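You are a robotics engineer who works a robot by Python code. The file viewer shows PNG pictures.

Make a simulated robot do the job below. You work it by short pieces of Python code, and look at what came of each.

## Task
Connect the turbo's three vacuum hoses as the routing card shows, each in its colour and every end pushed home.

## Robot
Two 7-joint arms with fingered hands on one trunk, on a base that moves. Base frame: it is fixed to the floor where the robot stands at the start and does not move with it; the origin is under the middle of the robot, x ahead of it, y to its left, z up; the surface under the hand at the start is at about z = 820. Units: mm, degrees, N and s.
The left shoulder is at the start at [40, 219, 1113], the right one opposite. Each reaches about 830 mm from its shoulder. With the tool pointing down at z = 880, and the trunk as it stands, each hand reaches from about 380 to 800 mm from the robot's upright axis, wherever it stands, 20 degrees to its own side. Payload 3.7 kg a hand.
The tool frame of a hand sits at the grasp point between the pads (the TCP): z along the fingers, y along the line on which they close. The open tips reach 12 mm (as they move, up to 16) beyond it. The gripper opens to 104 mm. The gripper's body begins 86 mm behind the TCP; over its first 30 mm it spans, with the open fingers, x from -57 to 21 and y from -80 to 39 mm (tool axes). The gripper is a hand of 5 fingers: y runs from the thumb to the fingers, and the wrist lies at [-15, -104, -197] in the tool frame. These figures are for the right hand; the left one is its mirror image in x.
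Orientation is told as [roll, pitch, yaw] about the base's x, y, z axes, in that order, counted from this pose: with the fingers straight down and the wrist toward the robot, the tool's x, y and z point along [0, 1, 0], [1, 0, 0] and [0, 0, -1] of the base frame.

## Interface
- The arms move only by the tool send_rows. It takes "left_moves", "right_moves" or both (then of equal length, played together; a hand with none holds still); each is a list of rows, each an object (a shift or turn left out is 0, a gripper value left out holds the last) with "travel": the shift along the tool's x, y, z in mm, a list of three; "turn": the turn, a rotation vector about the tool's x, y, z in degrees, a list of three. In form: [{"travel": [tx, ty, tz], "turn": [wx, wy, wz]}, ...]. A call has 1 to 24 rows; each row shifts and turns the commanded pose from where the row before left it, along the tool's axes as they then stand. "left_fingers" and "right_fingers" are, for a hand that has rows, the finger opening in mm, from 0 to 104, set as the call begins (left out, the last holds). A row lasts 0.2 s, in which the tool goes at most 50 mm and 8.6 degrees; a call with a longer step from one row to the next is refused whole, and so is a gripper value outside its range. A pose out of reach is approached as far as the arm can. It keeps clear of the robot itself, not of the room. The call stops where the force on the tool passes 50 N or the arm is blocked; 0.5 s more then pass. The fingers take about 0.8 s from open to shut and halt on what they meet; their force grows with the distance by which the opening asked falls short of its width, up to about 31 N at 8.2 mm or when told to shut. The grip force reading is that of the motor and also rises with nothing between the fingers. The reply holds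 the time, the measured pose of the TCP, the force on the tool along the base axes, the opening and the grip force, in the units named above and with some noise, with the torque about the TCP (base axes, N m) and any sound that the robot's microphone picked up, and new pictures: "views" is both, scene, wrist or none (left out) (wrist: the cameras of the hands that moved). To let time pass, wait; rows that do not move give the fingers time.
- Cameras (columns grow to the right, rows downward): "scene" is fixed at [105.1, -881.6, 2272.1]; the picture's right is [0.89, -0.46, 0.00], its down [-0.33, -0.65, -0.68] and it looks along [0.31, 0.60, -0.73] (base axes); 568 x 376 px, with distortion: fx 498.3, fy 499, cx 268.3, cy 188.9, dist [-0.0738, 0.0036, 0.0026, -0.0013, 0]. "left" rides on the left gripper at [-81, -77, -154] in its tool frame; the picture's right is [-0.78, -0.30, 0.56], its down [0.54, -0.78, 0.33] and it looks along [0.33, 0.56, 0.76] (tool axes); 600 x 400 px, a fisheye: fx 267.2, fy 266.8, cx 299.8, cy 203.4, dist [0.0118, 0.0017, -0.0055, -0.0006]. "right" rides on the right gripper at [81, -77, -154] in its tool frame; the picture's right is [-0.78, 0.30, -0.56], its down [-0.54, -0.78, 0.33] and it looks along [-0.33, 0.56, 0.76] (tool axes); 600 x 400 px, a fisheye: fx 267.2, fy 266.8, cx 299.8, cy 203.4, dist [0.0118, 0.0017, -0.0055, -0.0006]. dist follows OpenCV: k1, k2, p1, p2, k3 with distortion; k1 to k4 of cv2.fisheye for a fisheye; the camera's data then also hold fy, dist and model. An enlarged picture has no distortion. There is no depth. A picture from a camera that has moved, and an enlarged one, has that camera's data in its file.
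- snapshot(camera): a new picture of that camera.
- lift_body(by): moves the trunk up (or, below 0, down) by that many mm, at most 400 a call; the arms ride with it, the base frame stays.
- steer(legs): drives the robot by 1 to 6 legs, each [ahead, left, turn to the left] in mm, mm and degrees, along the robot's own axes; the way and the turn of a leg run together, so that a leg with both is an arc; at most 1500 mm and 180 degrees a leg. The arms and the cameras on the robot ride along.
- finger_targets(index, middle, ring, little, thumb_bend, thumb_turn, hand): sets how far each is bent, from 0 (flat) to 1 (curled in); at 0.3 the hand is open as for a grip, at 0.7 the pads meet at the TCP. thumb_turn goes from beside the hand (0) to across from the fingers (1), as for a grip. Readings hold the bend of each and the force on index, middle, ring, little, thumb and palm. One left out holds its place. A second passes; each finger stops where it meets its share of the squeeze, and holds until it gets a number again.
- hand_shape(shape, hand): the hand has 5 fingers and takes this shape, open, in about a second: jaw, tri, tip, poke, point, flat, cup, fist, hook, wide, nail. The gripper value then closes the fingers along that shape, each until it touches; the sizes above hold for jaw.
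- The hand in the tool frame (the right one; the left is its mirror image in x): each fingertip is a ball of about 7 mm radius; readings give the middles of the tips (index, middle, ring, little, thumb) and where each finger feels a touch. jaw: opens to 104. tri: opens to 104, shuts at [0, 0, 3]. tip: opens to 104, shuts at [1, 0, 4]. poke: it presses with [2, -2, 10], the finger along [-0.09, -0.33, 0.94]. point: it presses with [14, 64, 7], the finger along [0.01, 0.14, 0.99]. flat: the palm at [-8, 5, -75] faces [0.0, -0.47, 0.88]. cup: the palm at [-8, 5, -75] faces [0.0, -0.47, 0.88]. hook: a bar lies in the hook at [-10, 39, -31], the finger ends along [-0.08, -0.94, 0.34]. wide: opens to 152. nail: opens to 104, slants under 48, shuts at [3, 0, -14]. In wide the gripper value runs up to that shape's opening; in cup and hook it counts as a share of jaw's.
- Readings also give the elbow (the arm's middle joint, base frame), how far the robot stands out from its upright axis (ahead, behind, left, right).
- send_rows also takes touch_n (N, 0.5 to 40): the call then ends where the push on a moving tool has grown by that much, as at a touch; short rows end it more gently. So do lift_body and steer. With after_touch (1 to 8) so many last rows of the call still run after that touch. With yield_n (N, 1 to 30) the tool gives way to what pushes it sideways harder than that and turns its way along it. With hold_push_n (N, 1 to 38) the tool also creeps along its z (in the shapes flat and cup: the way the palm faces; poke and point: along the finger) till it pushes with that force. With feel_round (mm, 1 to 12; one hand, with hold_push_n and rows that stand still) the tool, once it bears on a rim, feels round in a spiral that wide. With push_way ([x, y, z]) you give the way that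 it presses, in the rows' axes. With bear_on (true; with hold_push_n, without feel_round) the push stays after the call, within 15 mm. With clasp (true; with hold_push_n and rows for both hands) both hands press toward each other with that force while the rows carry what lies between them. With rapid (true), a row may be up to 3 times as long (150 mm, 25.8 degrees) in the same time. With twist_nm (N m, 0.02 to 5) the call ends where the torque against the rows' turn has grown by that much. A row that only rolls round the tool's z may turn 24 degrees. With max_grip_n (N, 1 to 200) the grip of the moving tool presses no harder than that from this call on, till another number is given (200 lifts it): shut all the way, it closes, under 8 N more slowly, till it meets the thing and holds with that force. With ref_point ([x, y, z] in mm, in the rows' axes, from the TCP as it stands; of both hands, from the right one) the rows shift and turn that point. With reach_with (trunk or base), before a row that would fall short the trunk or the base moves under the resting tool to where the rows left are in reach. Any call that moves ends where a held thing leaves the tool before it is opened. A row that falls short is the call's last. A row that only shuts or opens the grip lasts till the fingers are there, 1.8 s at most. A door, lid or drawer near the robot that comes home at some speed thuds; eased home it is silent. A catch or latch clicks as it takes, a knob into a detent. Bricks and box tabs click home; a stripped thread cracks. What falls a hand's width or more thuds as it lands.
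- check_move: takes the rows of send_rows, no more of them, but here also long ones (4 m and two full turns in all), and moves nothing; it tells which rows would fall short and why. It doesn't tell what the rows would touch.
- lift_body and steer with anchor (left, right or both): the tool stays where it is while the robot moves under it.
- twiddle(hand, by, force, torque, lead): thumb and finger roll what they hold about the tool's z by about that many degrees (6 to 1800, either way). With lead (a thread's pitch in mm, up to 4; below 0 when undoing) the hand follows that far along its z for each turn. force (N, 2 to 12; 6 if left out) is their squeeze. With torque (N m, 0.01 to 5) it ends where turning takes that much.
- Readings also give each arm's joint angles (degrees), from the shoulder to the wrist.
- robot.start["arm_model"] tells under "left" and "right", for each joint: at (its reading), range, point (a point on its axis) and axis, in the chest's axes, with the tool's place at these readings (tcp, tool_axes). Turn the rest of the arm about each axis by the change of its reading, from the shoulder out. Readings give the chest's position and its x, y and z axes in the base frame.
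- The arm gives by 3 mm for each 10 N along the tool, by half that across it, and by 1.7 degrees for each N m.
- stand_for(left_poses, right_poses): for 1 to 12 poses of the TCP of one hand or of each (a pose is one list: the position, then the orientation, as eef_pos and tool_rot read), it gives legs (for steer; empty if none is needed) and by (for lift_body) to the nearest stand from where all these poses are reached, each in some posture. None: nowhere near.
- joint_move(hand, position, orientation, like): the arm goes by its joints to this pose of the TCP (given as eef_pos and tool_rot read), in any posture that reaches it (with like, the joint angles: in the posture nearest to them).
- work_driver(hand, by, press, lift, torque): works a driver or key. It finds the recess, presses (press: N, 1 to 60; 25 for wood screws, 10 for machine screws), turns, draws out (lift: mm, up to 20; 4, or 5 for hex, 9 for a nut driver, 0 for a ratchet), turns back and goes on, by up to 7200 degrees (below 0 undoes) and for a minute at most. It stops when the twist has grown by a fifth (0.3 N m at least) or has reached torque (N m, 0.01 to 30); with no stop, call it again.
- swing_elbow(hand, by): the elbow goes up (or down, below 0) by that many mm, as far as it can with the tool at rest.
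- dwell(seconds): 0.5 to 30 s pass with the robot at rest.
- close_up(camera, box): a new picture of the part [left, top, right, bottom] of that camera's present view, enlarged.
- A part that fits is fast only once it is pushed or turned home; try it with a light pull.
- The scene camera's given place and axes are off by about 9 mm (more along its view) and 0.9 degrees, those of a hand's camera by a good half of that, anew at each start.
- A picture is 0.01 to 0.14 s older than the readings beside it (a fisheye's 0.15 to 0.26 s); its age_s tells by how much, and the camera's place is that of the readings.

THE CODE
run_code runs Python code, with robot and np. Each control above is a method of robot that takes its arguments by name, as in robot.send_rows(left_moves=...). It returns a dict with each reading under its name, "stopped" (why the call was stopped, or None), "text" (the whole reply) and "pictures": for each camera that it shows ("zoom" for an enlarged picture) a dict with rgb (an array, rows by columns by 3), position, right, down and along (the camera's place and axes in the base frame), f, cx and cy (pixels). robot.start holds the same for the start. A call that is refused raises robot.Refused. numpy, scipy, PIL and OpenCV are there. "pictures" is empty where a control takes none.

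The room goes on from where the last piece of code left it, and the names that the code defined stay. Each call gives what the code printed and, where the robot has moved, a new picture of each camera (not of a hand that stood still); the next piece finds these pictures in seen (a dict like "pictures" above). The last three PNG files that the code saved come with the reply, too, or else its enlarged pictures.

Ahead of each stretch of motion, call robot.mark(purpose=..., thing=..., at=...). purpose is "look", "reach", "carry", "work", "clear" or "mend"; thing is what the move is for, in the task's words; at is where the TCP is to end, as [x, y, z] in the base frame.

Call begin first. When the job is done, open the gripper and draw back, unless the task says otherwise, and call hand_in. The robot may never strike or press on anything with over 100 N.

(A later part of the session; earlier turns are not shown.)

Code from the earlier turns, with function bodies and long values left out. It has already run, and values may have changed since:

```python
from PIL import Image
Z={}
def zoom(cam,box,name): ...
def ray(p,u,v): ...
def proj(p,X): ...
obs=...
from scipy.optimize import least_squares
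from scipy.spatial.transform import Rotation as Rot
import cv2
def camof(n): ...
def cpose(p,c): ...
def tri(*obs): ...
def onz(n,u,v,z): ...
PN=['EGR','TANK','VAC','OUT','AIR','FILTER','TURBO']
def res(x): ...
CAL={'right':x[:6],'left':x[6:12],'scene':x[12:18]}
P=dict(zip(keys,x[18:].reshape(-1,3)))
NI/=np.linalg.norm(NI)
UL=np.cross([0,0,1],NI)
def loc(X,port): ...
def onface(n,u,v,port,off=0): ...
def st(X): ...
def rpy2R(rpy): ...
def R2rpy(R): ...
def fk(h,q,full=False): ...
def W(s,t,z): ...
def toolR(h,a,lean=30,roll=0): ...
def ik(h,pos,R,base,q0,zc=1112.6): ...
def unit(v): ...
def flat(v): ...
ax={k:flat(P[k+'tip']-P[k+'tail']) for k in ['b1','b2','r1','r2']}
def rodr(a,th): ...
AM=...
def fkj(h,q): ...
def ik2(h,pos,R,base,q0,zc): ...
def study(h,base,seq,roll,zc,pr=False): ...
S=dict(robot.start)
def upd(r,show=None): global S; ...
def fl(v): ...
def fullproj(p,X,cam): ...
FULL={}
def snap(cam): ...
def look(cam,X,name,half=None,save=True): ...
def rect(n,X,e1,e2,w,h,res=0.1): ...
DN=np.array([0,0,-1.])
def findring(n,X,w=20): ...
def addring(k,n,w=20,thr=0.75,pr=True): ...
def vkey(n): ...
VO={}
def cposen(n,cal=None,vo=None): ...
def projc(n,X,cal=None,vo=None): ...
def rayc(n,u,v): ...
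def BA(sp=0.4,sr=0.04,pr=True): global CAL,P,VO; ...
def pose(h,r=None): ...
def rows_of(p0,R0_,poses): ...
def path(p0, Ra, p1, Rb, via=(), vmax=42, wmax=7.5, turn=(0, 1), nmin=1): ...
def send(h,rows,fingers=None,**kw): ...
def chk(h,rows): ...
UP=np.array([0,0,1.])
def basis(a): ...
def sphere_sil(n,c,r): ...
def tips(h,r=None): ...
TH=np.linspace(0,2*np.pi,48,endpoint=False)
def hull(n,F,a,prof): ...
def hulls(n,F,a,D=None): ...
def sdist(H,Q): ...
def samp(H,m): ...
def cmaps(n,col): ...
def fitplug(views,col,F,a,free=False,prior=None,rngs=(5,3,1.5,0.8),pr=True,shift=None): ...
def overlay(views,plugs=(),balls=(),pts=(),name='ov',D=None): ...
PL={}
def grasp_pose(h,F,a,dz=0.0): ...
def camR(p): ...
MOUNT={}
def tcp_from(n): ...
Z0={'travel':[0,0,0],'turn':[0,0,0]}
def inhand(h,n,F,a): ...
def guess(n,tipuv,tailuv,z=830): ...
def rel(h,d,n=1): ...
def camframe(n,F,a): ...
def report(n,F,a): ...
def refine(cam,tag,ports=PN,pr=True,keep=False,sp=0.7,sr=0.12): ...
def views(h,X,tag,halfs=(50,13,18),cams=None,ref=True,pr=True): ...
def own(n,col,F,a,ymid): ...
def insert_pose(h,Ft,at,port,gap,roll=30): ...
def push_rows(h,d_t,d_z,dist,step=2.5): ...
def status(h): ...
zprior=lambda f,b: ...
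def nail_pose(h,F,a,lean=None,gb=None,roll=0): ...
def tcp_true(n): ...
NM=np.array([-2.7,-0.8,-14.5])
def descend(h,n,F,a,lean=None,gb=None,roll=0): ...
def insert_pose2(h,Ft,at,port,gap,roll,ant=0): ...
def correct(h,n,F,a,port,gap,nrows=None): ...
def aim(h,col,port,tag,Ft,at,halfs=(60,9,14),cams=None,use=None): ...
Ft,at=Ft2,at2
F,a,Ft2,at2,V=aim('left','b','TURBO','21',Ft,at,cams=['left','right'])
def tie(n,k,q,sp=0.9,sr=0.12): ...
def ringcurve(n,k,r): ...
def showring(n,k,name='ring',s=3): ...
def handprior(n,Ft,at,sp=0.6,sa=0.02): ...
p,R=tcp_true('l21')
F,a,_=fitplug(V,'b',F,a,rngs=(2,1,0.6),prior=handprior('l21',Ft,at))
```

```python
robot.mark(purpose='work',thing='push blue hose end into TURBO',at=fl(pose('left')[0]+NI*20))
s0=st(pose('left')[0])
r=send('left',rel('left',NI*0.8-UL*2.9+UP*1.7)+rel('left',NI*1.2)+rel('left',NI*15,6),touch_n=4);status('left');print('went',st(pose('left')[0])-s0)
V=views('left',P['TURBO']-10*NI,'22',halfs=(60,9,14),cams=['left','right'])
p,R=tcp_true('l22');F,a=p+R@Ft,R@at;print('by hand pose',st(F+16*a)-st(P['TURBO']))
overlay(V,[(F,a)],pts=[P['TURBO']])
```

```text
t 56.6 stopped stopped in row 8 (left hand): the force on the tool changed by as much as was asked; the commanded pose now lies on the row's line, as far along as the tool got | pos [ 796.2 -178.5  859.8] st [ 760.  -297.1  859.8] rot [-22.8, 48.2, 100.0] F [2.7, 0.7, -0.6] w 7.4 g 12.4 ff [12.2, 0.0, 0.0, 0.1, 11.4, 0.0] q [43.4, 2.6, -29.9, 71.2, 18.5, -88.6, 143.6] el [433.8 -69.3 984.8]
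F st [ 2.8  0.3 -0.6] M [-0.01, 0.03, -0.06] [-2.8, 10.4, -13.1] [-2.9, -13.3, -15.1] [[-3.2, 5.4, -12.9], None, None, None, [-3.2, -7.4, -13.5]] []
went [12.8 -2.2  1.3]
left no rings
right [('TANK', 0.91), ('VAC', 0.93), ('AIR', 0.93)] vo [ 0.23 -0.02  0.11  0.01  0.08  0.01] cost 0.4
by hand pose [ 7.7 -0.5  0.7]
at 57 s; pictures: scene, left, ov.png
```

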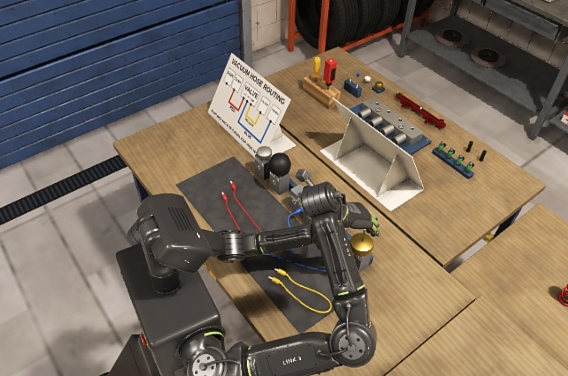

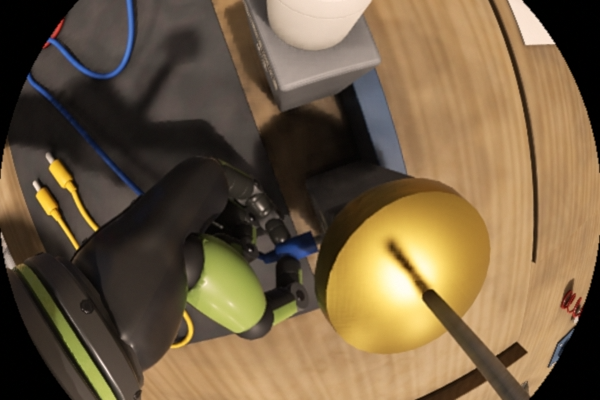

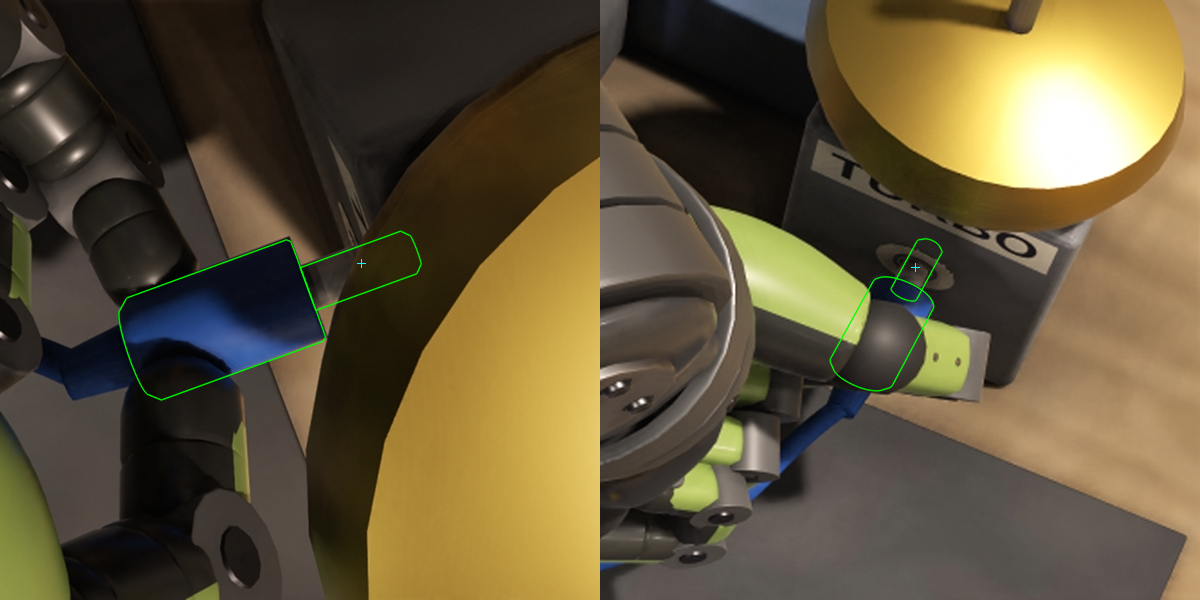

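```python
r=send('left',rel('left',NI*19,10),touch_n=24,max_grip_n=26);status('left');print('went',st(pose('left')[0])-s0)
V=views('left',P['TURBO']-10*NI,'23',halfs=(60,9,14),cams=['left','right'])
overlay(V,[(P['TURBO'],NI)],pts=[P['TURBO']])
```

```text
t 59.0 stopped None | pos [ 806.  -177.6  859.3] st [ 769.8 -297.7  859.3] rot [-22.1, 48.1, 100.5] F [-16.8, 0.6, 1.3] w 7.0 g 26.2 ff [27.4, 0.0, 0.0, 0.0, 27.0, 0.0] q [45.8, 1.6, -29.4, 65.8, 18.8, -86.7, 142.2] el [442.4 -79.  994.3]
F st [-16.5   3.1   1.3] M [0.01, -0.14, 0.15] [-2.8, 10.4, -13.1] [-0.7, -13.1, -15.7] [[-3.1, 6.5, -12.3], None, None, None, [-2.6, -7.6, -13.4]] ['heard: snap']
went [22.6 -2.8  0.8]
left no rings
right [('TANK', 0.91), ('VAC', 0.93), ('AIR', 0.93)] vo [-0.    0.2   0.11 -0.06  0.04 -0.07] cost 0.5
at 59 s; pictures: scene, left, ov.png
```

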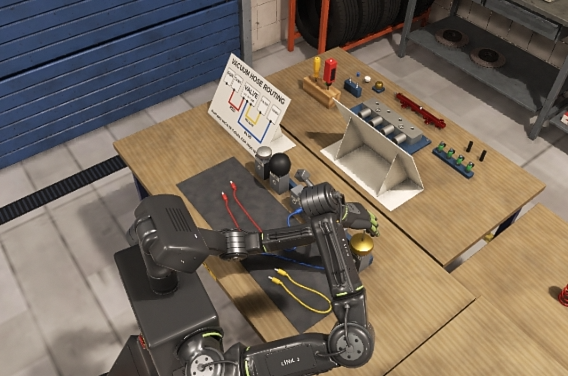

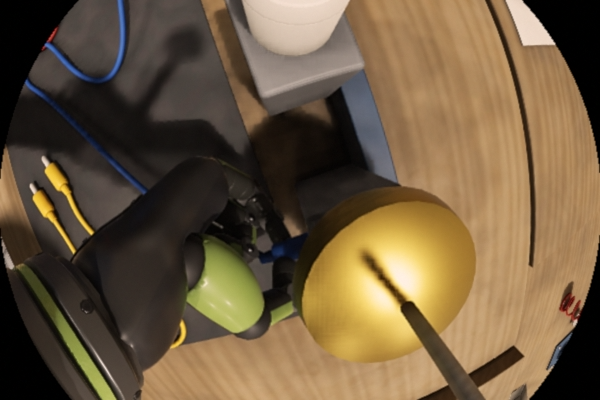

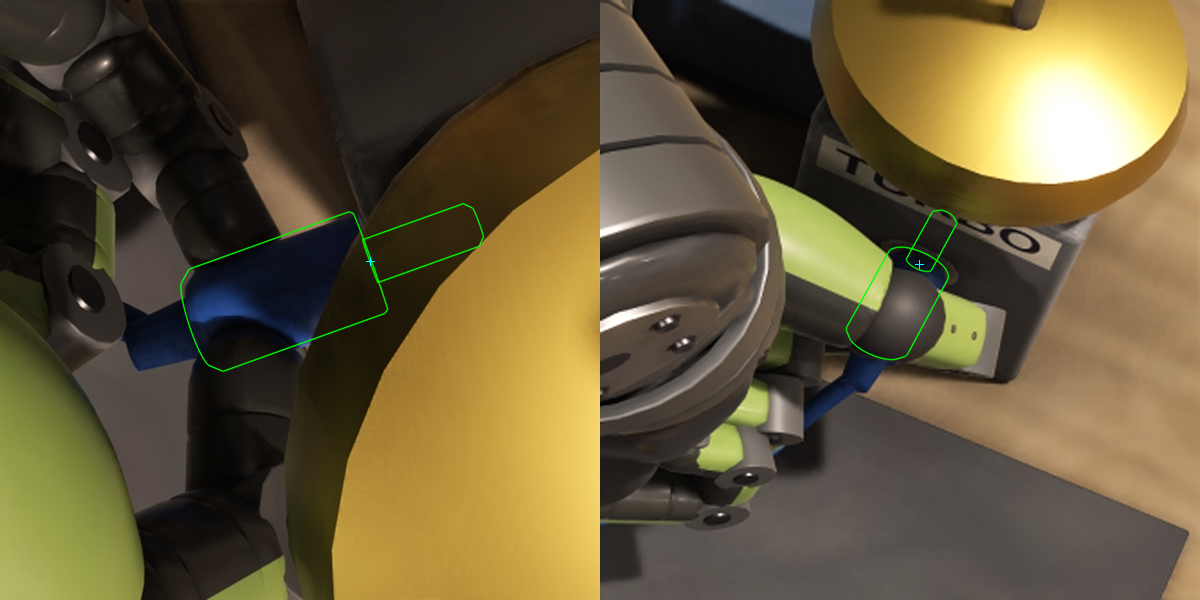

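```python
robot.mark(purpose='work',thing='light pull on blue hose end in TURBO',at=fl(pose('left')[0]-NI*4))
r=send('left',rel('left',-NI*11.5,3)+[Z0,Z0]);status('left')
snap('scene');look('scene',W(660,200,830),'s24',half=45)
snap('right');look('right',W(600,-200,830),'r24',half=45)
pc,Rc=pose('left');out=[]
Rb=rodr(UP,np.radians(8.716))
for yaw in range(-60,101,20):
  for pit in range(-10,61,10):
    for rol in range(-40,21,20):
      R=rpy2R([rol,pit,yaw+8.716]);tcp=W(620,430,1180);o=tcp+R@MOUNT['left'][0];C=R@MOUNT['left'][1]
      pic=dict(FULL['left']);pic.update(position=o,right=C[:,0],down=C[:,1],along=C[:,2])
      uv=fullproj(pic,np.array([P[k] for k in ['TANK','VAC','AIR','FILTER']]),'left')
      if ((uv[:,0]>335)|(uv[:,1]<135)).all() and (np.hypot(uv[:,0]-300,uv[:,1]-200)<215).all() and (abs(uv[:,1]-200)<175).all():
          q,e,el,m=ik2('left',tcp,R,(130,250,0),S['left_joint angles'],1200)
          out.append((round(np.degrees(np.linalg.norm(Rot.from_matrix(Rc.T@R).as_rotvec()))),rol,pit,yaw,round(m),round(e),st(o).tolist(),el.tolist(),uv.round().astype(int).tolist()))
out.sort()
for o in [o for o in out if o[4]>15][:14]:print(o)
```

```text
t 60.0 stopped None | pos [ 805.6 -177.   860. ] st [ 769.5 -297.   860. ] rot [-22.9, 48.3, 99.9] F [5.2, 0.9, 1.3] w 5.7 g 26.5 ff [24.6, 0.0, 0.1, 0.0, 24.0, 0.0] q [44.5, 2.1, -29.4, 68.7, 18.3, -87.5, 142.7] el [439.4 -75.  988.8]
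F st [5.3 0.1 1.3] M [0.01, 0.05, -0.09] [-3.9, 9.6, -13.3] [-2.4, -12.9, -14.9] [[-3.8, 6.8, -13.3], None, None, None, [-2.6, -8.1, -12.7]] []
(14, -20, 50, 80, 27, 0, [657.9, 506.4, 1350.0], [355.6, 711.0, 1282.3], [[419, 239], [435, 277], [444, 299], [453, 323]])
(17, 0, 50, 100, 24, 0, [688.4, 510.7, 1338.1], [365.1, 686.0, 1321.3], [[446, 241], [456, 282], [461, 305], [465, 330]])
(18, -20, 60, 80, 28, 0, [662.8, 534.2, 1333.2], [353.1, 722.3, 1245.1], [[406, 211], [421, 247], [428, 268], [436, 290]])
(20, 0, 60, 100, 26, 0, [683.8, 536.7, 1323.9], [360.3, 709.2, 1276.5], [[428, 211], [439, 249], [444, 271], [448, 294]])
(21, -40, 50, 60, 29, 0, [628.7, 517.5, 1348.6], [346.7, 730.0, 1217.9], [[385, 230], [406, 264], [418, 284], [430, 305]])
(23, -40, 60, 60, 30, 0, [642.7, 541.8, 1332.2], [344.7, 731.9, 1199.1], [[379, 204], [397, 238], [407, 258], [417, 278]])
(24, -40, 40, 60, 28, 0, [613.5, 491.1, 1360.0], [349.0, 726.5, 1236.9], [[393, 256], [417, 289], [431, 309], [445, 331]])
(33, -20, 50, 60, 25, 0, [681.7, 488.8, 1350.0], [365.9, 703.1, 1281.0], [[437, 191], [467, 223], [484, 242], [500, 262]])
(35, 0, 60, 80, 21, 0, [716.5, 508.4, 1323.9], [378.3, 687.5, 1293.1], [[455, 167], [479, 203], [492, 224], [505, 246]])
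(36, -20, 60, 60, 24, 0, [695.9, 513.3, 1333.2], [368.5, 707.4, 1258.5], [[426, 165], [454, 197], [469, 215], [484, 235]])
(40, -40, 50, 40, 29, 0, [658.1, 509.3, 1348.6], [356.6, 723.0, 1217.4], [[396, 183], [428, 208], [446, 224], [465, 240]])
(40, -40, 60, 40, 27, 0, [679.6, 527.3, 1332.2], [360.7, 720.2, 1212.9], [[394, 158], [423, 185], [440, 201], [456, 218]])
(42, -40, 40, 40, 29, 0, [634.8, 489.7, 1360.0], [353.3, 725.2, 1220.5], [[401, 207], [435, 231], [455, 246], [475, 261]])
(46, -40, 30, 40, 30, 0, [610.2, 469.1, 1365.9], [351.0, 726.7, 1222.4], [[407, 231], [443, 253], [465, 267], [488, 281]])
at 60 s; pictures: scene, s24.png, r24.png
```

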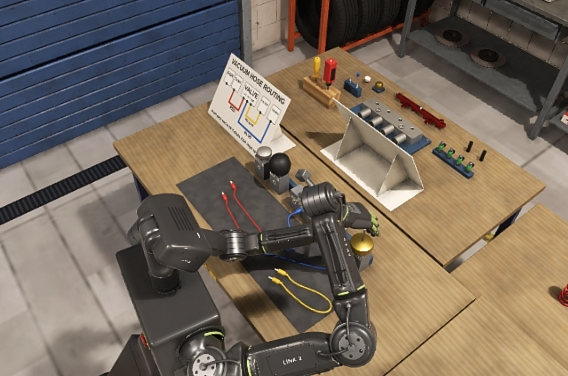

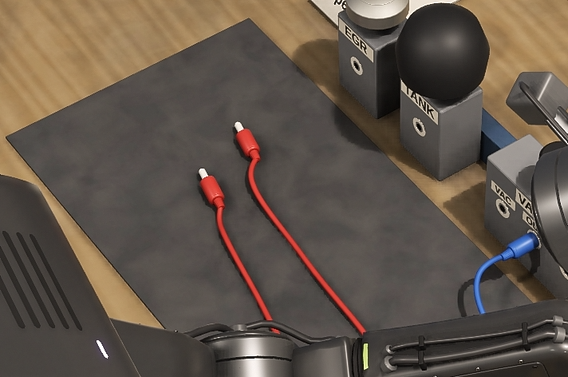

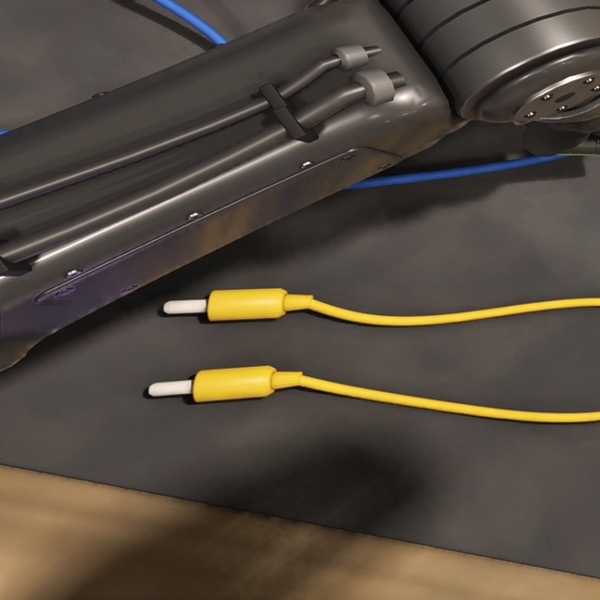

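```python
p0,Ra=pose('left');p1=np.array([596,-55,1150.]);R1=rpy2R([-20,50,80.3]);back=-Ra[:,2]
ps=path(p0,Ra,p1,R1,via=[p0+back*70-NI*10],turn=(0.2,1),vmax=45)
rows=[Z0]+rows_of(p0,Ra,ps);print([st(q+Q@NM).tolist() for q,Q in ps]);t=chk('left',rows);assert 'every row is in reach' in t
robot.mark(purpose='clear',thing='blue hose end in TURBO',at=fl(p1))
r=send('left',rows,27);status('left')
snap('right');snap('left');snap('scene')
look('right',P['TURBO']-15*NI,'r25o',half=12,save=False);look('left',P['TURBO']-15*NI,'l25o',half=18,save=False)
refine('right','25');refine('left','25')
Fo,ao,_=fitplug(['r25o','l25o'],'b',P['TURBO'],NI,rngs=(2,1,0.8));print(st(Fo)-st(P['TURBO']))
overlay(['r25o','l25o'],[(P['TURBO'],NI)],name='ov2')
look('scene',W(640,-30,830),'s25',half=95)
```

```text
[[758.7, -278.3, 879.1], [743.1, -262.2, 900.3], [723.0, -243.2, 930.4], [703.0, -225.8, 961.6], [683.0, -209.5, 993.4], [663.1, -193.8, 1025.6], [643.3, -178.6, 1058.1], [623.4, -163.8, 1090.8], [603.6, -149.4, 1123.7], [588.8, -138.7, 1148.4], [581.8, -133.8, 1160.0]]
12 rows: every row is in reach
left fingertips at the last pose, as now bent (base frame): [[595.0, -40.0, 1152.0], [572.0, -14.0, 1186.0], [554.0, -11.0, 1188.0], [541.0, -11.0, 1190.0], [591.0, -53.0, 1171.0]]
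t 64.3 stopped None | pos [ 592.2  -56.8 1149.1] st [ 576.8 -145.9 1149.1] rot [-20.2, 49.8, 80.3] F [0.5, -0.1, -0.3] w 27.2 g 0.1 ff [0.1, 0.0, 0.0, 0.1, 0.1, 0.0] q [78.0, 53.2, -44.2, 119.2, 94.4, -106.9, 157.6] el [ 440.2  170.3 1175. ]
F st [ 0.5 -0.2 -0.3] M [0.0, 0.02, 0.0] [-2.2, 21.1, -13.9] [-1.9, -22.3, -14.2] None []
right [('TANK', 0.87), ('VAC', 0.93), ('AIR', 0.93), ('FILTER', 0.94)] vo [ 0.13  0.05 -0.05 -0.    0.02 -0.01] cost 0.4
left [('VAC', 0.95), ('AIR', 0.95), ('FILTER', 0.96)] vo [-0.05 -0.19 -0.78  0.16  0.02 -0.04] cost 1.4
face [ 785.1 -289.7  869.8] tip [ 801.  -289.9  870. ] yaw -1.0 pitch 0.7 med 0.04 [('r25o', 0, 54), ('r25o', 1, 8), ('l25o', 0, 56), ('l25o', 1, 13)] 
[ 0.1  0.3 -0.6]
at 64 s; pictures: scene, left, ov2.png, s25.png
```

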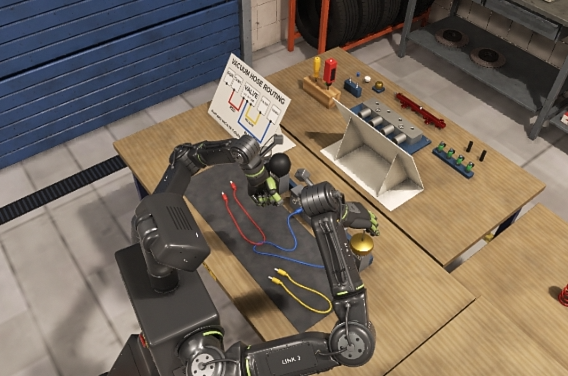

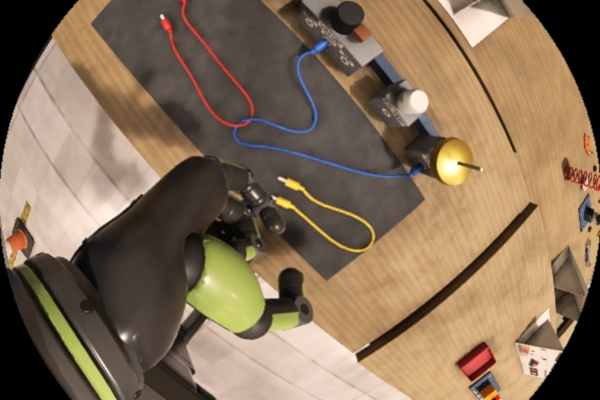

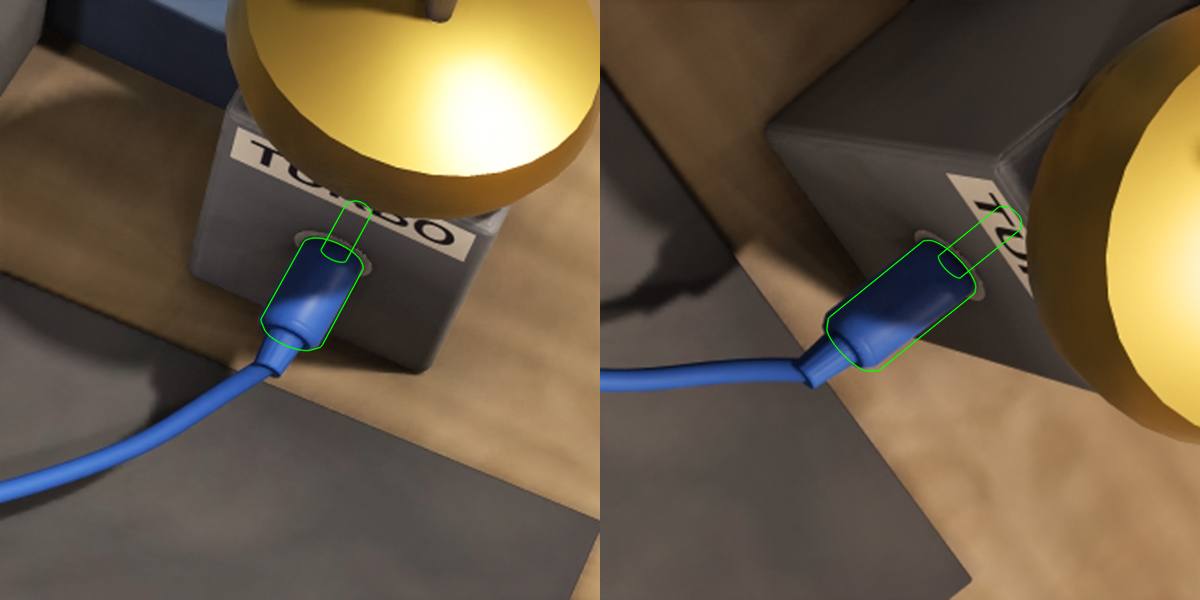

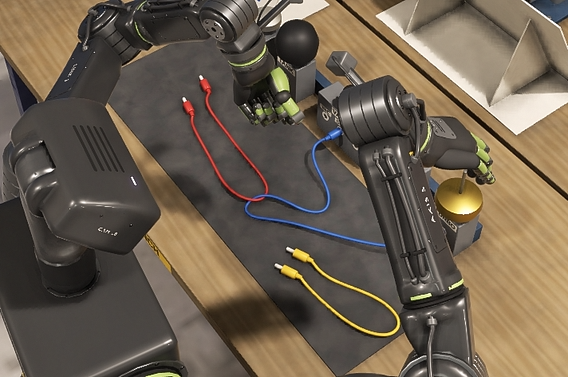

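```python
PL['y1']=(P['y1tip']-16*ax['y1'],ax['y1']);PL['y2']=(P['y2tip']-16*ax['y2'],ax['y2'])
c=(PL['y1'][0]+PL['y2'][0])/2
for cam,hf in [('left',28),('right',20),('scene',20)]: look(cam,c,cam[0]+'25y',half=hf,save=False)
V=['l25y','r25y','s25y']
for k in ['y1','y2']:
    F,a=PL[k];F=F.copy();F[2]=830.8;PL[k]=fitplug(V,'y',F,a)[:2]
overlay(V,[PL['y1'],PL['y2']],name='ovy')
look('scene',W(630,245,830),'s25r',half=22);look('left',W(630,245,830),'l25r',half=25)
```

```text
face [ 569.4 -154.5  830.9] tip [ 563.2 -139.9  830.9] yaw 113.0 pitch -0.3 med 0.04 [('l25y', 0, 54), ('l25y', 1, 55), ('r25y', 0, 58), ('r25y', 1, 56), ('s25y', 0, 57), ('s25y', 1, 52)] 
face [ 533.3 -169.4  831. ] tip [ 527.1 -154.8  830.3] yaw 112.9 pitch -2.2 med 0.05 [('l25y', 0, 55), ('l25y', 1, 30), ('r25y', 0, 58), ('r25y', 1, 55), ('s25y', 0, 56), ('s25y', 1, 51)]
at 64 s; pictures: ovy.png, s25r.png, l25r.png
```

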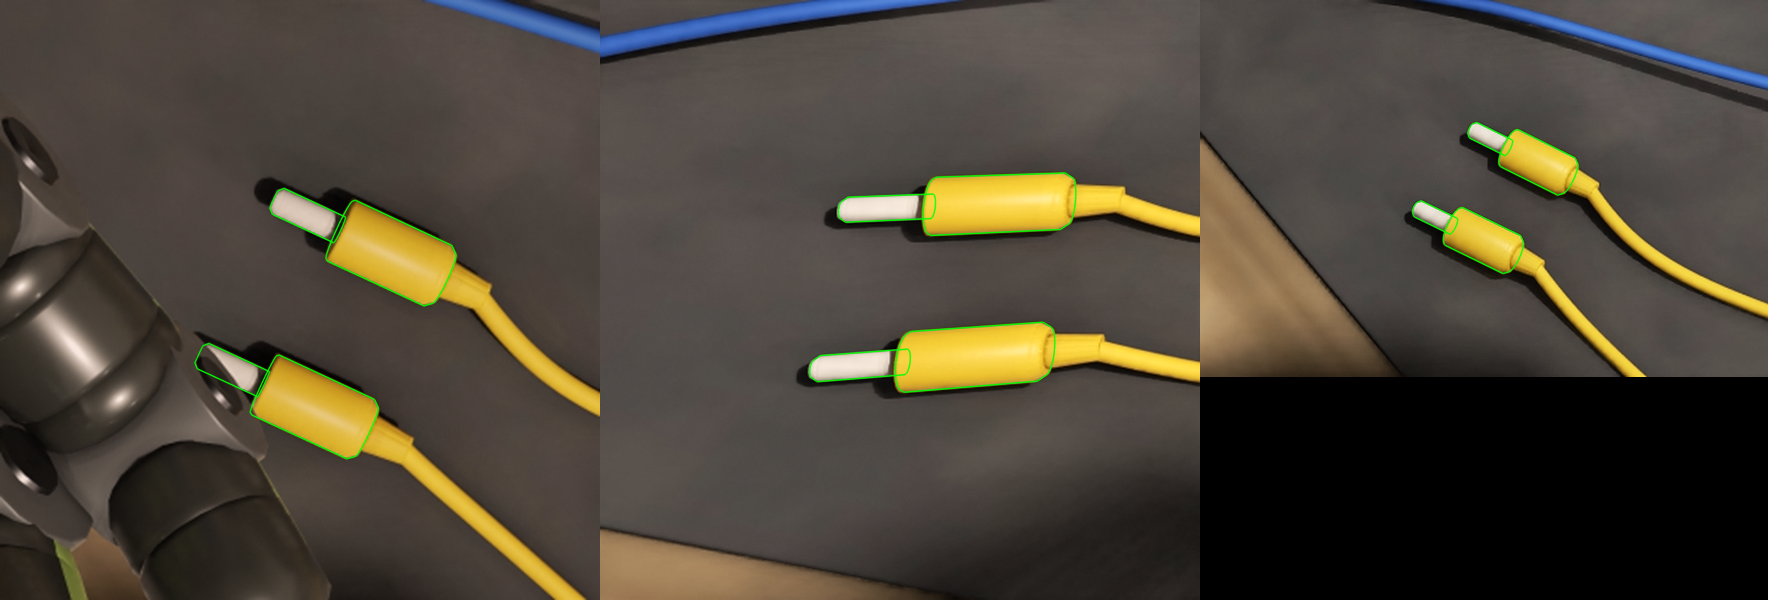

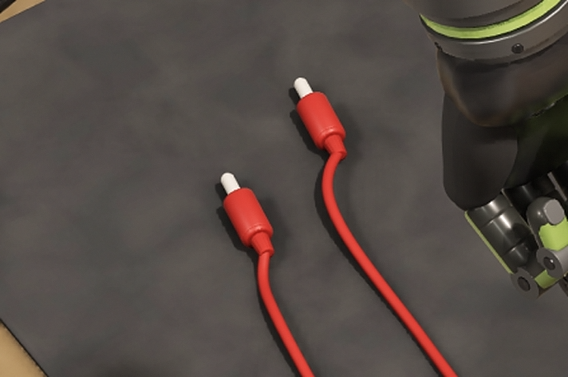

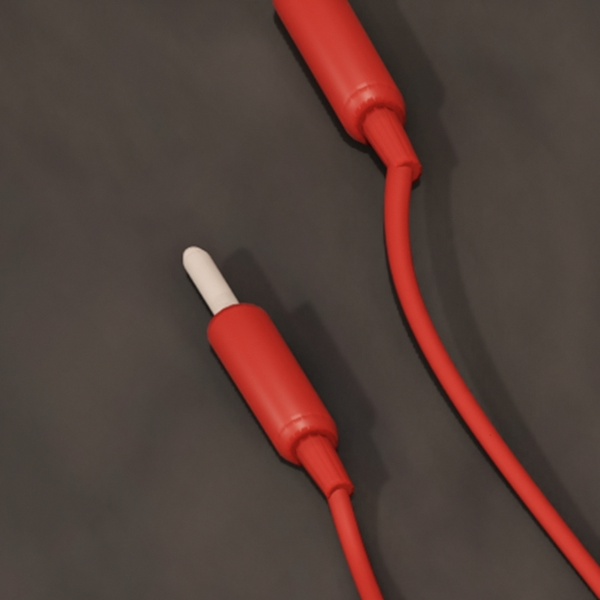

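```python
for k,t0,t1 in [('r1',(301,80),(338,153)),('r2',(226,175),(266,250))]:
    F,a=guess('s25r',t0,t1,831);PL[k]=fitplug(['s25r','l25r'],'r',F,a,prior=lambda f,b:[(f[2]-831)/1.0])[:2]
def study2(base,zc=1200,pr=False,roll=42):
    q=AM['right']['at'];ms=[]
    for k in ['y2','AIR','y1','FILTER','r1','VAC','r2','TANK']:
        if k in PL: pos,R=nail_pose('right',*PL[k],23)
        else: R=rodr(UP,np.radians(-4))@toolR('right',NI,23,roll);pos=P[k]-NI*18-R@(NM*[-1,1,1])
        q,e,el,m=ik2('right',pos,R,base,q,zc);ms.append(m-e if e>1 else m)
        if pr: print('  ',k,q.round(0),'err %.1f'%e,'elbow',el,'margin %.0f'%m)
    return min(ms)
out=sorted([(round(study2((130,bt,hd))),bt,hd) for bt in (120,160,200,240,280) for hd in (-8.4,0,8)],reverse=True);print(out)
study2((130,200,0),pr=True)
```

```text
face [666.3 280.7 830.7] tip [669.6 296.2 830.5] yaw 78.0 pitch -0.5 med 0.04 [('s25r', 0, 55), ('s25r', 1, 41), ('l25r', 0, 50)] 
face [606.2 250.2 830.6] tip [609.4 265.7 830.6] yaw 78.3 pitch -0.4 med 0.04 [('s25r', 0, 56), ('s25r', 1, 42), ('l25r', 0, 58), ('l25r', 1, 46)] 
[(27, 280, 0), (26, 240, 0), (24, 240, -8.4), (24, 200, 0), (23, 160, 0), (22, 120, 8), (20, 160, 8), (18, 200, -8.4), (16, 120, 0), (11, 200, 8), (11, 160, -8.4), (5, 240, 8), (2, 280, 8), (1, 120, -8.4), (-1009, 280, -8.4)]
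   y2 [ 32.  77. -61.  86. 128. -38. -39.] err 0.0 elbow [ 222.7 -325.9 1131.9] margin 36
   AIR [ 63.  37. -69.  67.  62. -69. 137.] err 0.3 elbow [ 408.6 -195.1 1088.6] margin 35
   y1 [ 36.  71. -58.  81. 120. -42. -33.] err 0.0 elbow [ 247.7 -313.8 1107.8] margin 44
   FILTER [ 67.  45. -74.  56.  74. -62. 120.] err 0.0 elbow [ 390.5 -229.1 1111.6] margin 52
   r1 [ 64.  13. -94.  84.  23. -60. 110.] err 0.0 elbow [ 448.3  -73.9 1060.8] margin 36
   VAC [ 59.  25. -59.  68.  49. -77. 144.] err 0.0 elbow [ 424.8 -139.6 1056.2] margin 28
   r2 [ 57.  22. -91. 101.  16. -69. 111.] err 0.4 elbow [ 421.  -119.5 1035.8] margin 43
   TANK [ 57.   6. -53.  59.  35. -82. 148.] err 0.0 elbow [ 440.9  -38.  1038.8] margin 24
at 64 s; pictures: none, as the robot has not moved
```

```python
pg,Rg=nail_pose('right',*PL['y2'],22,19)
robot.mark(purpose='reach',thing='yellow hose, first end',at=fl(pg))
r=upd(robot.steer(legs=[[-42,488,8.4]]),'right');print(r['robot x, y, heading'],st([*r['robot x, y, heading'][:2],0]))
r=upd(robot.hand_shape(shape='nail',hand='right'),'right');print(r['right_fingertips'])
for cam in ['left','right','scene']: snap(cam)
PORTS=['EGR','TANK','VAC','AIR','FILTER']
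refine('left','26',PORTS,keep=True,sp=2);refine('right','26',PORTS,keep=True,sp=2)
```

```text
t 68.0 stopped None | pos [ 558.7  229.4 1306.3] st [ 587.   142.1 1306.3] rot [-0.1, 0.2, 8.3] F [0.4, -0.4, -0.3] w 103.6 g 0.0 ff [0.0, 0.1, 0.0, 0.0, 0.1, 0.0] q [112.2, 25.4, -58.9, 94.1, 77.2, -115.0, 62.2] el [ 437.6 -101.6 1323.1]
[93.8, 257.7, 8.2] [131.8 240.5   0. ]
t 69.0 stopped None | pos [ 558.   227.8 1305.2] st [ 586.1  140.6 1305.2] rot [-0.1, 0.1, 8.3] F [-0.6, 0.1, 0.1] w 97.8 g 0.0 ff [0.0, 0.0, 0.1, 0.0, 0.0, 0.1] q [112.2, 25.4, -58.9, 94.1, 77.2, -115.0, 62.2] el [ 437.6 -101.6 1323.1]
[[0.4, 57.7, 2.4], [-8.9, -3.8, -45.0], [-24.4, -6.6, -52.4], [-35.7, -8.4, -56.1], [0.1, -59.1, 2.5]]
left no rings
right [('EGR', 0.85), ('TANK', 0.89), ('VAC', 0.91), ('AIR', 0.92), ('FILTER', 0.93)] vo [-1.18 -0.32  0.77  0.01 -0.04  0.02] cost 15.5
at 70 s; pictures: scene, right, left, 444_zoom.png, 445_zoom.png, 446_zoom.png
```

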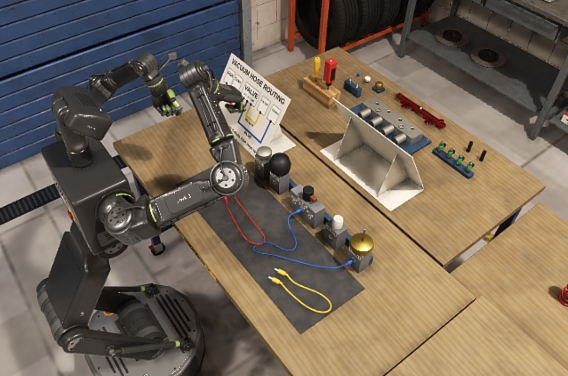

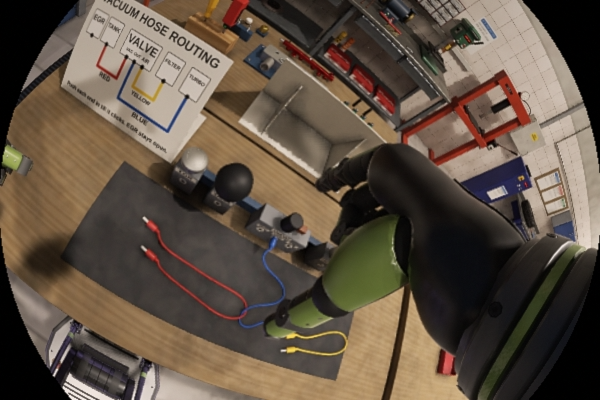

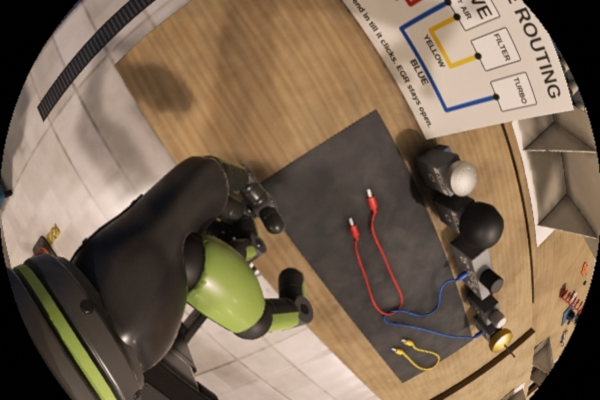

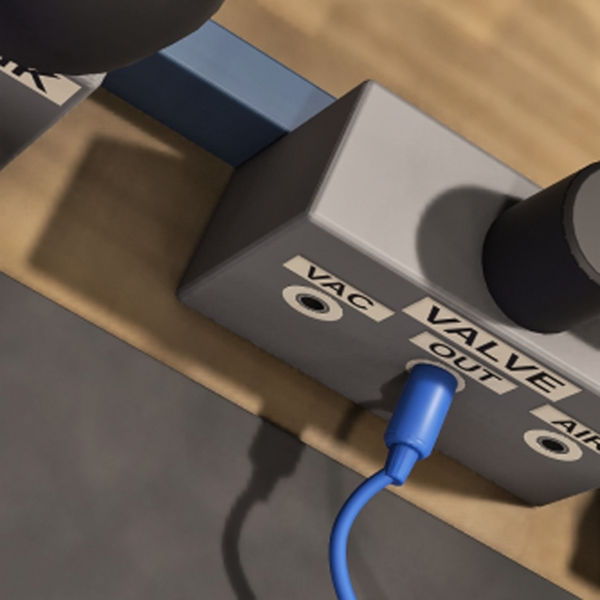

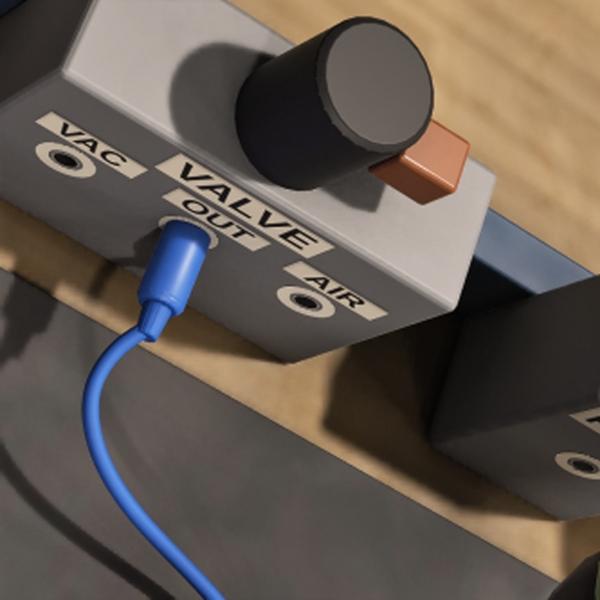

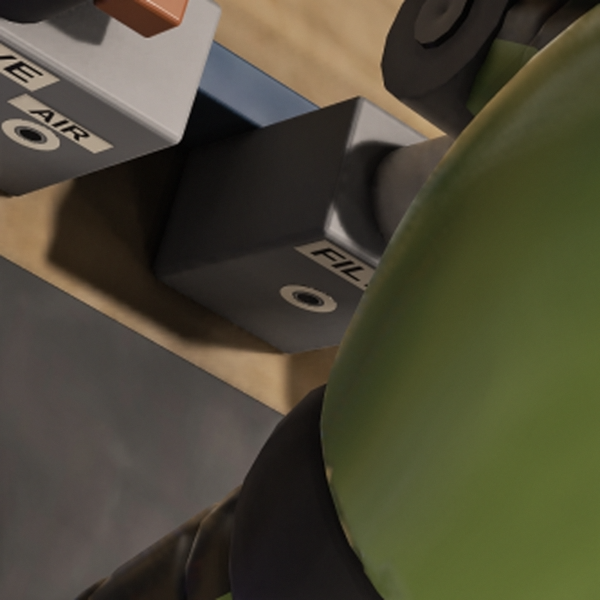

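```python
rowsI=[]
for c in 'lr':
    rowsI.append(np.hstack([rect(c+'26_'+k,P[k],-UL,DN,20,20,0.2) if c+'26_'+k in Z else np.zeros((201,201,3),np.uint8) for k in PORTS]))
    print([(k,findring(c+'26_'+k,P[k],20)[1:]) for k in PORTS if c+'26_'+k in Z])
Image.fromarray(np.vstack(rowsI)).save('rings.png')
print(st(FULL['left']['position']),S['left_eef_pos'],S['left_tool_rot'])
look('left',P['VAC']-20*NI,'l26v',half=40)
```

```text
[('EGR', (0.858575701713562, (np.float64(-3.06), np.float64(-7.37), np.float64(9.36)))), ('TANK', (0.9146298766136169, (np.float64(-4.7), np.float64(-7.76), np.float64(9.34)))), ('VAC', (0.918929934501648, (np.float64(-6.51), np.float64(-7.84), np.float64(9.36)))), ('AIR', (0.917102575302124, (np.float64(-7.87), np.float64(-7.8), np.float64(9.39)))), ('FILTER', (0.7346289753913879, (np.float64(-9.41), np.float64(-7.7), np.float64(9.28))))]
[('EGR', (0.849732518196106, (np.float64(-0.05), np.float64(0.07), np.float64(9.52)))), ('TANK', (0.8896244168281555, (np.float64(-0.03), np.float64(-0.04), np.float64(9.51)))), ('VAC', (0.9130966663360596, (np.float64(0.07), np.float64(-0.04), np.float64(9.53)))), ('AIR', (0.915232241153717, (np.float64(1.8), np.float64(-0.71), np.float64(9.52)))), ('FILTER', (0.9270326495170593, (np.float64(2.18), np.float64(-0.88), np.float64(9.51))))]
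[ 593.7  485.9 1321.1] [484.7, 488.8, 1150.5] [-19.7, 50.0, 88.7]
at 72 s; pictures: rings.png, l26v.png
```

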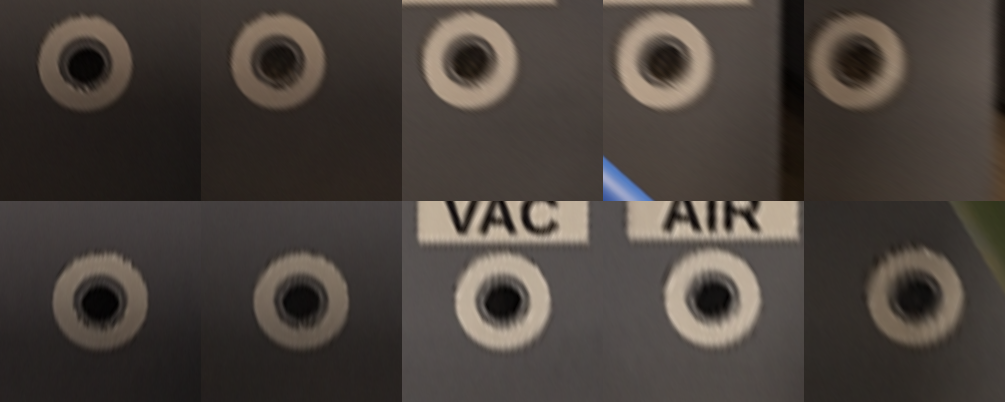

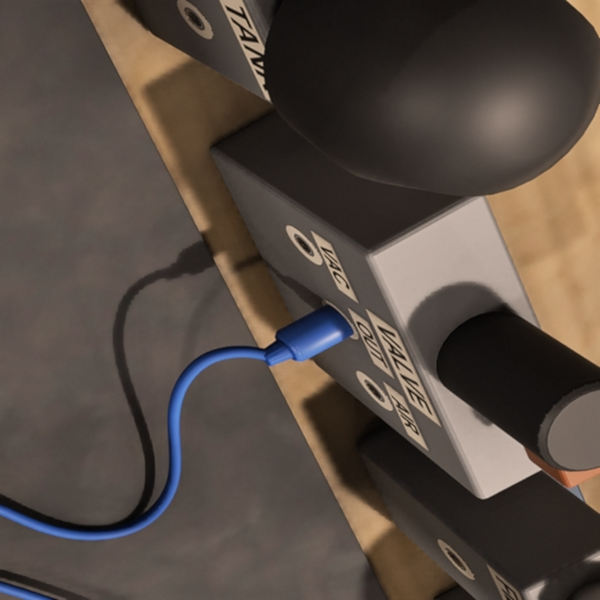

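```python
for k in PN: obs[k]=[o for o in obs[k] if not o[0].startswith('r26')]
for cam in ['left','right','scene']: snap(cam)
for cam in ['left','right']:
    for k in PORTS:
        n=cam[0]+'27_'+k;look(cam,P[k],n,half=16,save=False);addring(k,n,w=24,thr=0.8,pr=False)
print({vkey(c+'27_'+k) for c in 'lr' for k in PORTS})
for tag in ['l10','l17','l19','l20','l25']:
    for k in PN:
        if tag+'_'+k in Z and not (k=='OUT' and tag!='l10') and not (k=='TURBO' and tag=='l25'): addring(k,tag+'_'+k,w=20,thr=0.82,pr=False)
for k in ['b1tip','b2tip','b1tail','b2tail','y1tip','y2tip','r1tip','r2tip','r1tail','r2tail']: obs.pop(k,None)
BOFF=np.zeros(3)
def atB(n): return camof(n)!='scene' and Z[n].get('standB',False)
for n in Z:
    if n[1:3] in ('26','27'): Z[n]['standB']=True
BC=np.array([93.8,257.7,0])
def cposen(n,cal=None,vo=None,boff=None):
    c=(cal or CAL)[camof(n)]+(vo if vo is not None else VO).get(vkey(n),np.zeros(6));o,R=cpose(Z[n],c)
    if atB(n):
        b=BOFF if boff is None else boff;Q=rodr(UP,np.radians(b[2]));o=BC+Q@(o-BC)+np.array([b[0],b[1],0]);R=Q@R
    return o,R
def BA(sp=0.7,sr=0.06,sb=(1.5,1.5,0.1)):
    global CAL,VO,P,BOFF
    keys=list(obs);vks=sorted({vkey(o[0]) for k in keys for o in obs[k] if camof(o[0])!='scene'});nv=len(vks)
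    names=sorted({o[0] for k in keys for o in obs[k]});vk={n:vkey(n) for n in names};rep={vk[n]:n for n in names}
    def un(x): return {'right':x[:6],'left':x[6:12],'scene':x[12:18]},dict(zip(vks,x[21:21+6*nv].reshape(-1,6))),dict(zip(keys,x[21+6*nv:].reshape(-1,3))),x[18:21]
    def res(x):
        cal,vo,Q,b=un(x);r=[];cp={v:cposen(n,cal,vo,b) for v,n in rep.items()}
        for k in keys:
            for n,u,v in obs[k]:
                p=Z[n];o,R=cp[vk[n]];d=(Q[k]-o)@R
                sg=(1.2e-4 if n[0]=='s' else 3e-4)*(1 if k in PN else 4)/(d[2]/np.linalg.norm(d))**1.5
                r+=[(d[0]/d[2]-(u-p['cx'])/p['f'])/sg,(d[1]/d[2]-(v-p['cy'])/p['f'])/sg]
        r+=list(x[:3]/3)+list(x[3:6]/.35)+list(x[6:9]/3)+list(x[9:12]/.35)+list(x[12:15]/6)+list(x[15:18]/.6)+list(b/np.array(sb))
        r+=list((x[21:21+6*nv].reshape(-1,6)/np.array([sp]*3+[sr]*3)).ravel())
        A=np.array([Q[k] for k in PN]);r+=list((A[:,2]-A[:,2].mean())/.1)
        r+=list((np.linalg.norm(np.diff(A,axis=0),axis=1)-[100,125,45,45,115,120])/.2)
        r+=[(Q['matTL'][2]-Q['matTR'][2])/.5,(A[:,2].mean()-870.2)/0.7]
        return np.array(r)
    x0=np.r_[CAL['right'],CAL['left'],CAL['scene'],BOFF,np.concatenate([VO.get(v,np.zeros(6)) for v in vks]),np.concatenate([P[k] for k in keys])]
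    s=least_squares(res,x0,loss='soft_l1',max_nfev=25);CAL,vo,Q,BOFF=un(s.x);P.update(Q);VO.update(vo)
    C=np.sqrt(np.diag(np.linalg.inv(s.jac.T@s.jac)));cs,_,qs,bs=un(C)
    print('cost',round(s.cost,1),len(s.fun)-len(x0),'BOFF',BOFF,bs);[print(c,CAL[c],'+-',cs[c]) for c in CAL]
    for v in vks: print(rep[v],VO[v])
    for k in keys: print(k,st(P[k]),end='; ')
BA()
```

```text
{('left', np.float64(513.3), np.float64(570.2), np.float64(1321.1)), ('right', np.float64(470.8), np.float64(297.9), np.float64(1461.2))}
cost 32.3 173 BOFF [-1.09  0.29  0.02] [1.03 0.9  0.05]
right [-4.52  7.41  1.49 -0.49  0.03  0.04] +- [1.48 2.73 1.07 0.23 0.12 0.12]
left [ 4.54 -2.19  1.58 -0.28  0.14 -0.17] +- [0.67 0.61 0.77 0.08 0.05 0.08]
scene [ 8.48  8.78 -7.69  0.13  0.45  0.18] +- [9.39 8.49 3.61 0.25 0.28 0.21]
l_yel [-0.08 -0.14  0.67 -0.03 -0.04 -0.05]
l27_VAC [-0.68  0.24  0.52 -0.02 -0.05 -0.01]
l17_VAC [ 0.13 -0.08 -0.41  0.   -0.2   0.13]
l19_VAC [ 0.21  0.34 -0.72  0.    0.09 -0.05]
l2_TURBO [ 0.54 -0.64  0.56  0.02  0.03 -0.17]
l1_VAC [ 0.25  0.54 -0.04 -0.03  0.01  0.04]
l25_VAC [ 0.11 -1.24 -0.79  0.06  0.03 -0.04]
l6_VAC [-0.83  0.64  1.23 -0.02  0.06  0.02]
l10_VAC [-0.1  -1.07 -0.12  0.02 -0.02  0.02]
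l5_TANK [ 0.49 -0.25 -0.16  0.01  0.01  0.01]
l20_TURBO [-0.17  1.04 -0.19 -0.01 -0.01  0.03]
r_valve [-0.04  0.36 -0.31 -0.05  0.    0.02]
r27_VAC [-0.04 -0.38  0.28  0.03 -0.01  0.04]
r5_TURBO [-0.02  0.08 -0.    0.    0.   -0.02]
r1_VAC [-0.05  0.02  0.1   0.    0.01 -0.02]
r6_VAC [ 0.01  0.07 -0.    0.    0.   -0.02]
EGR [784.8 260.7 870.4]; TANK [784.8 160.6 870.3]; VAC [784.9  35.6 870.4]; OUT [784.9  -9.4 870.3]; AIR [784.9 -54.4 870.4]; FILTER [ 785.  -169.3  870.4]; TURBO [ 785.1 -289.3  870.3]; matTL [763.9 419.9 822.1]; matTR [ 764.5 -379.4  822.1]; rod [ 810.1 -289.7 1016. ];
at 74 s; pictures: 459_zoom.png, 460_zoom.png, 461_zoom.png
```

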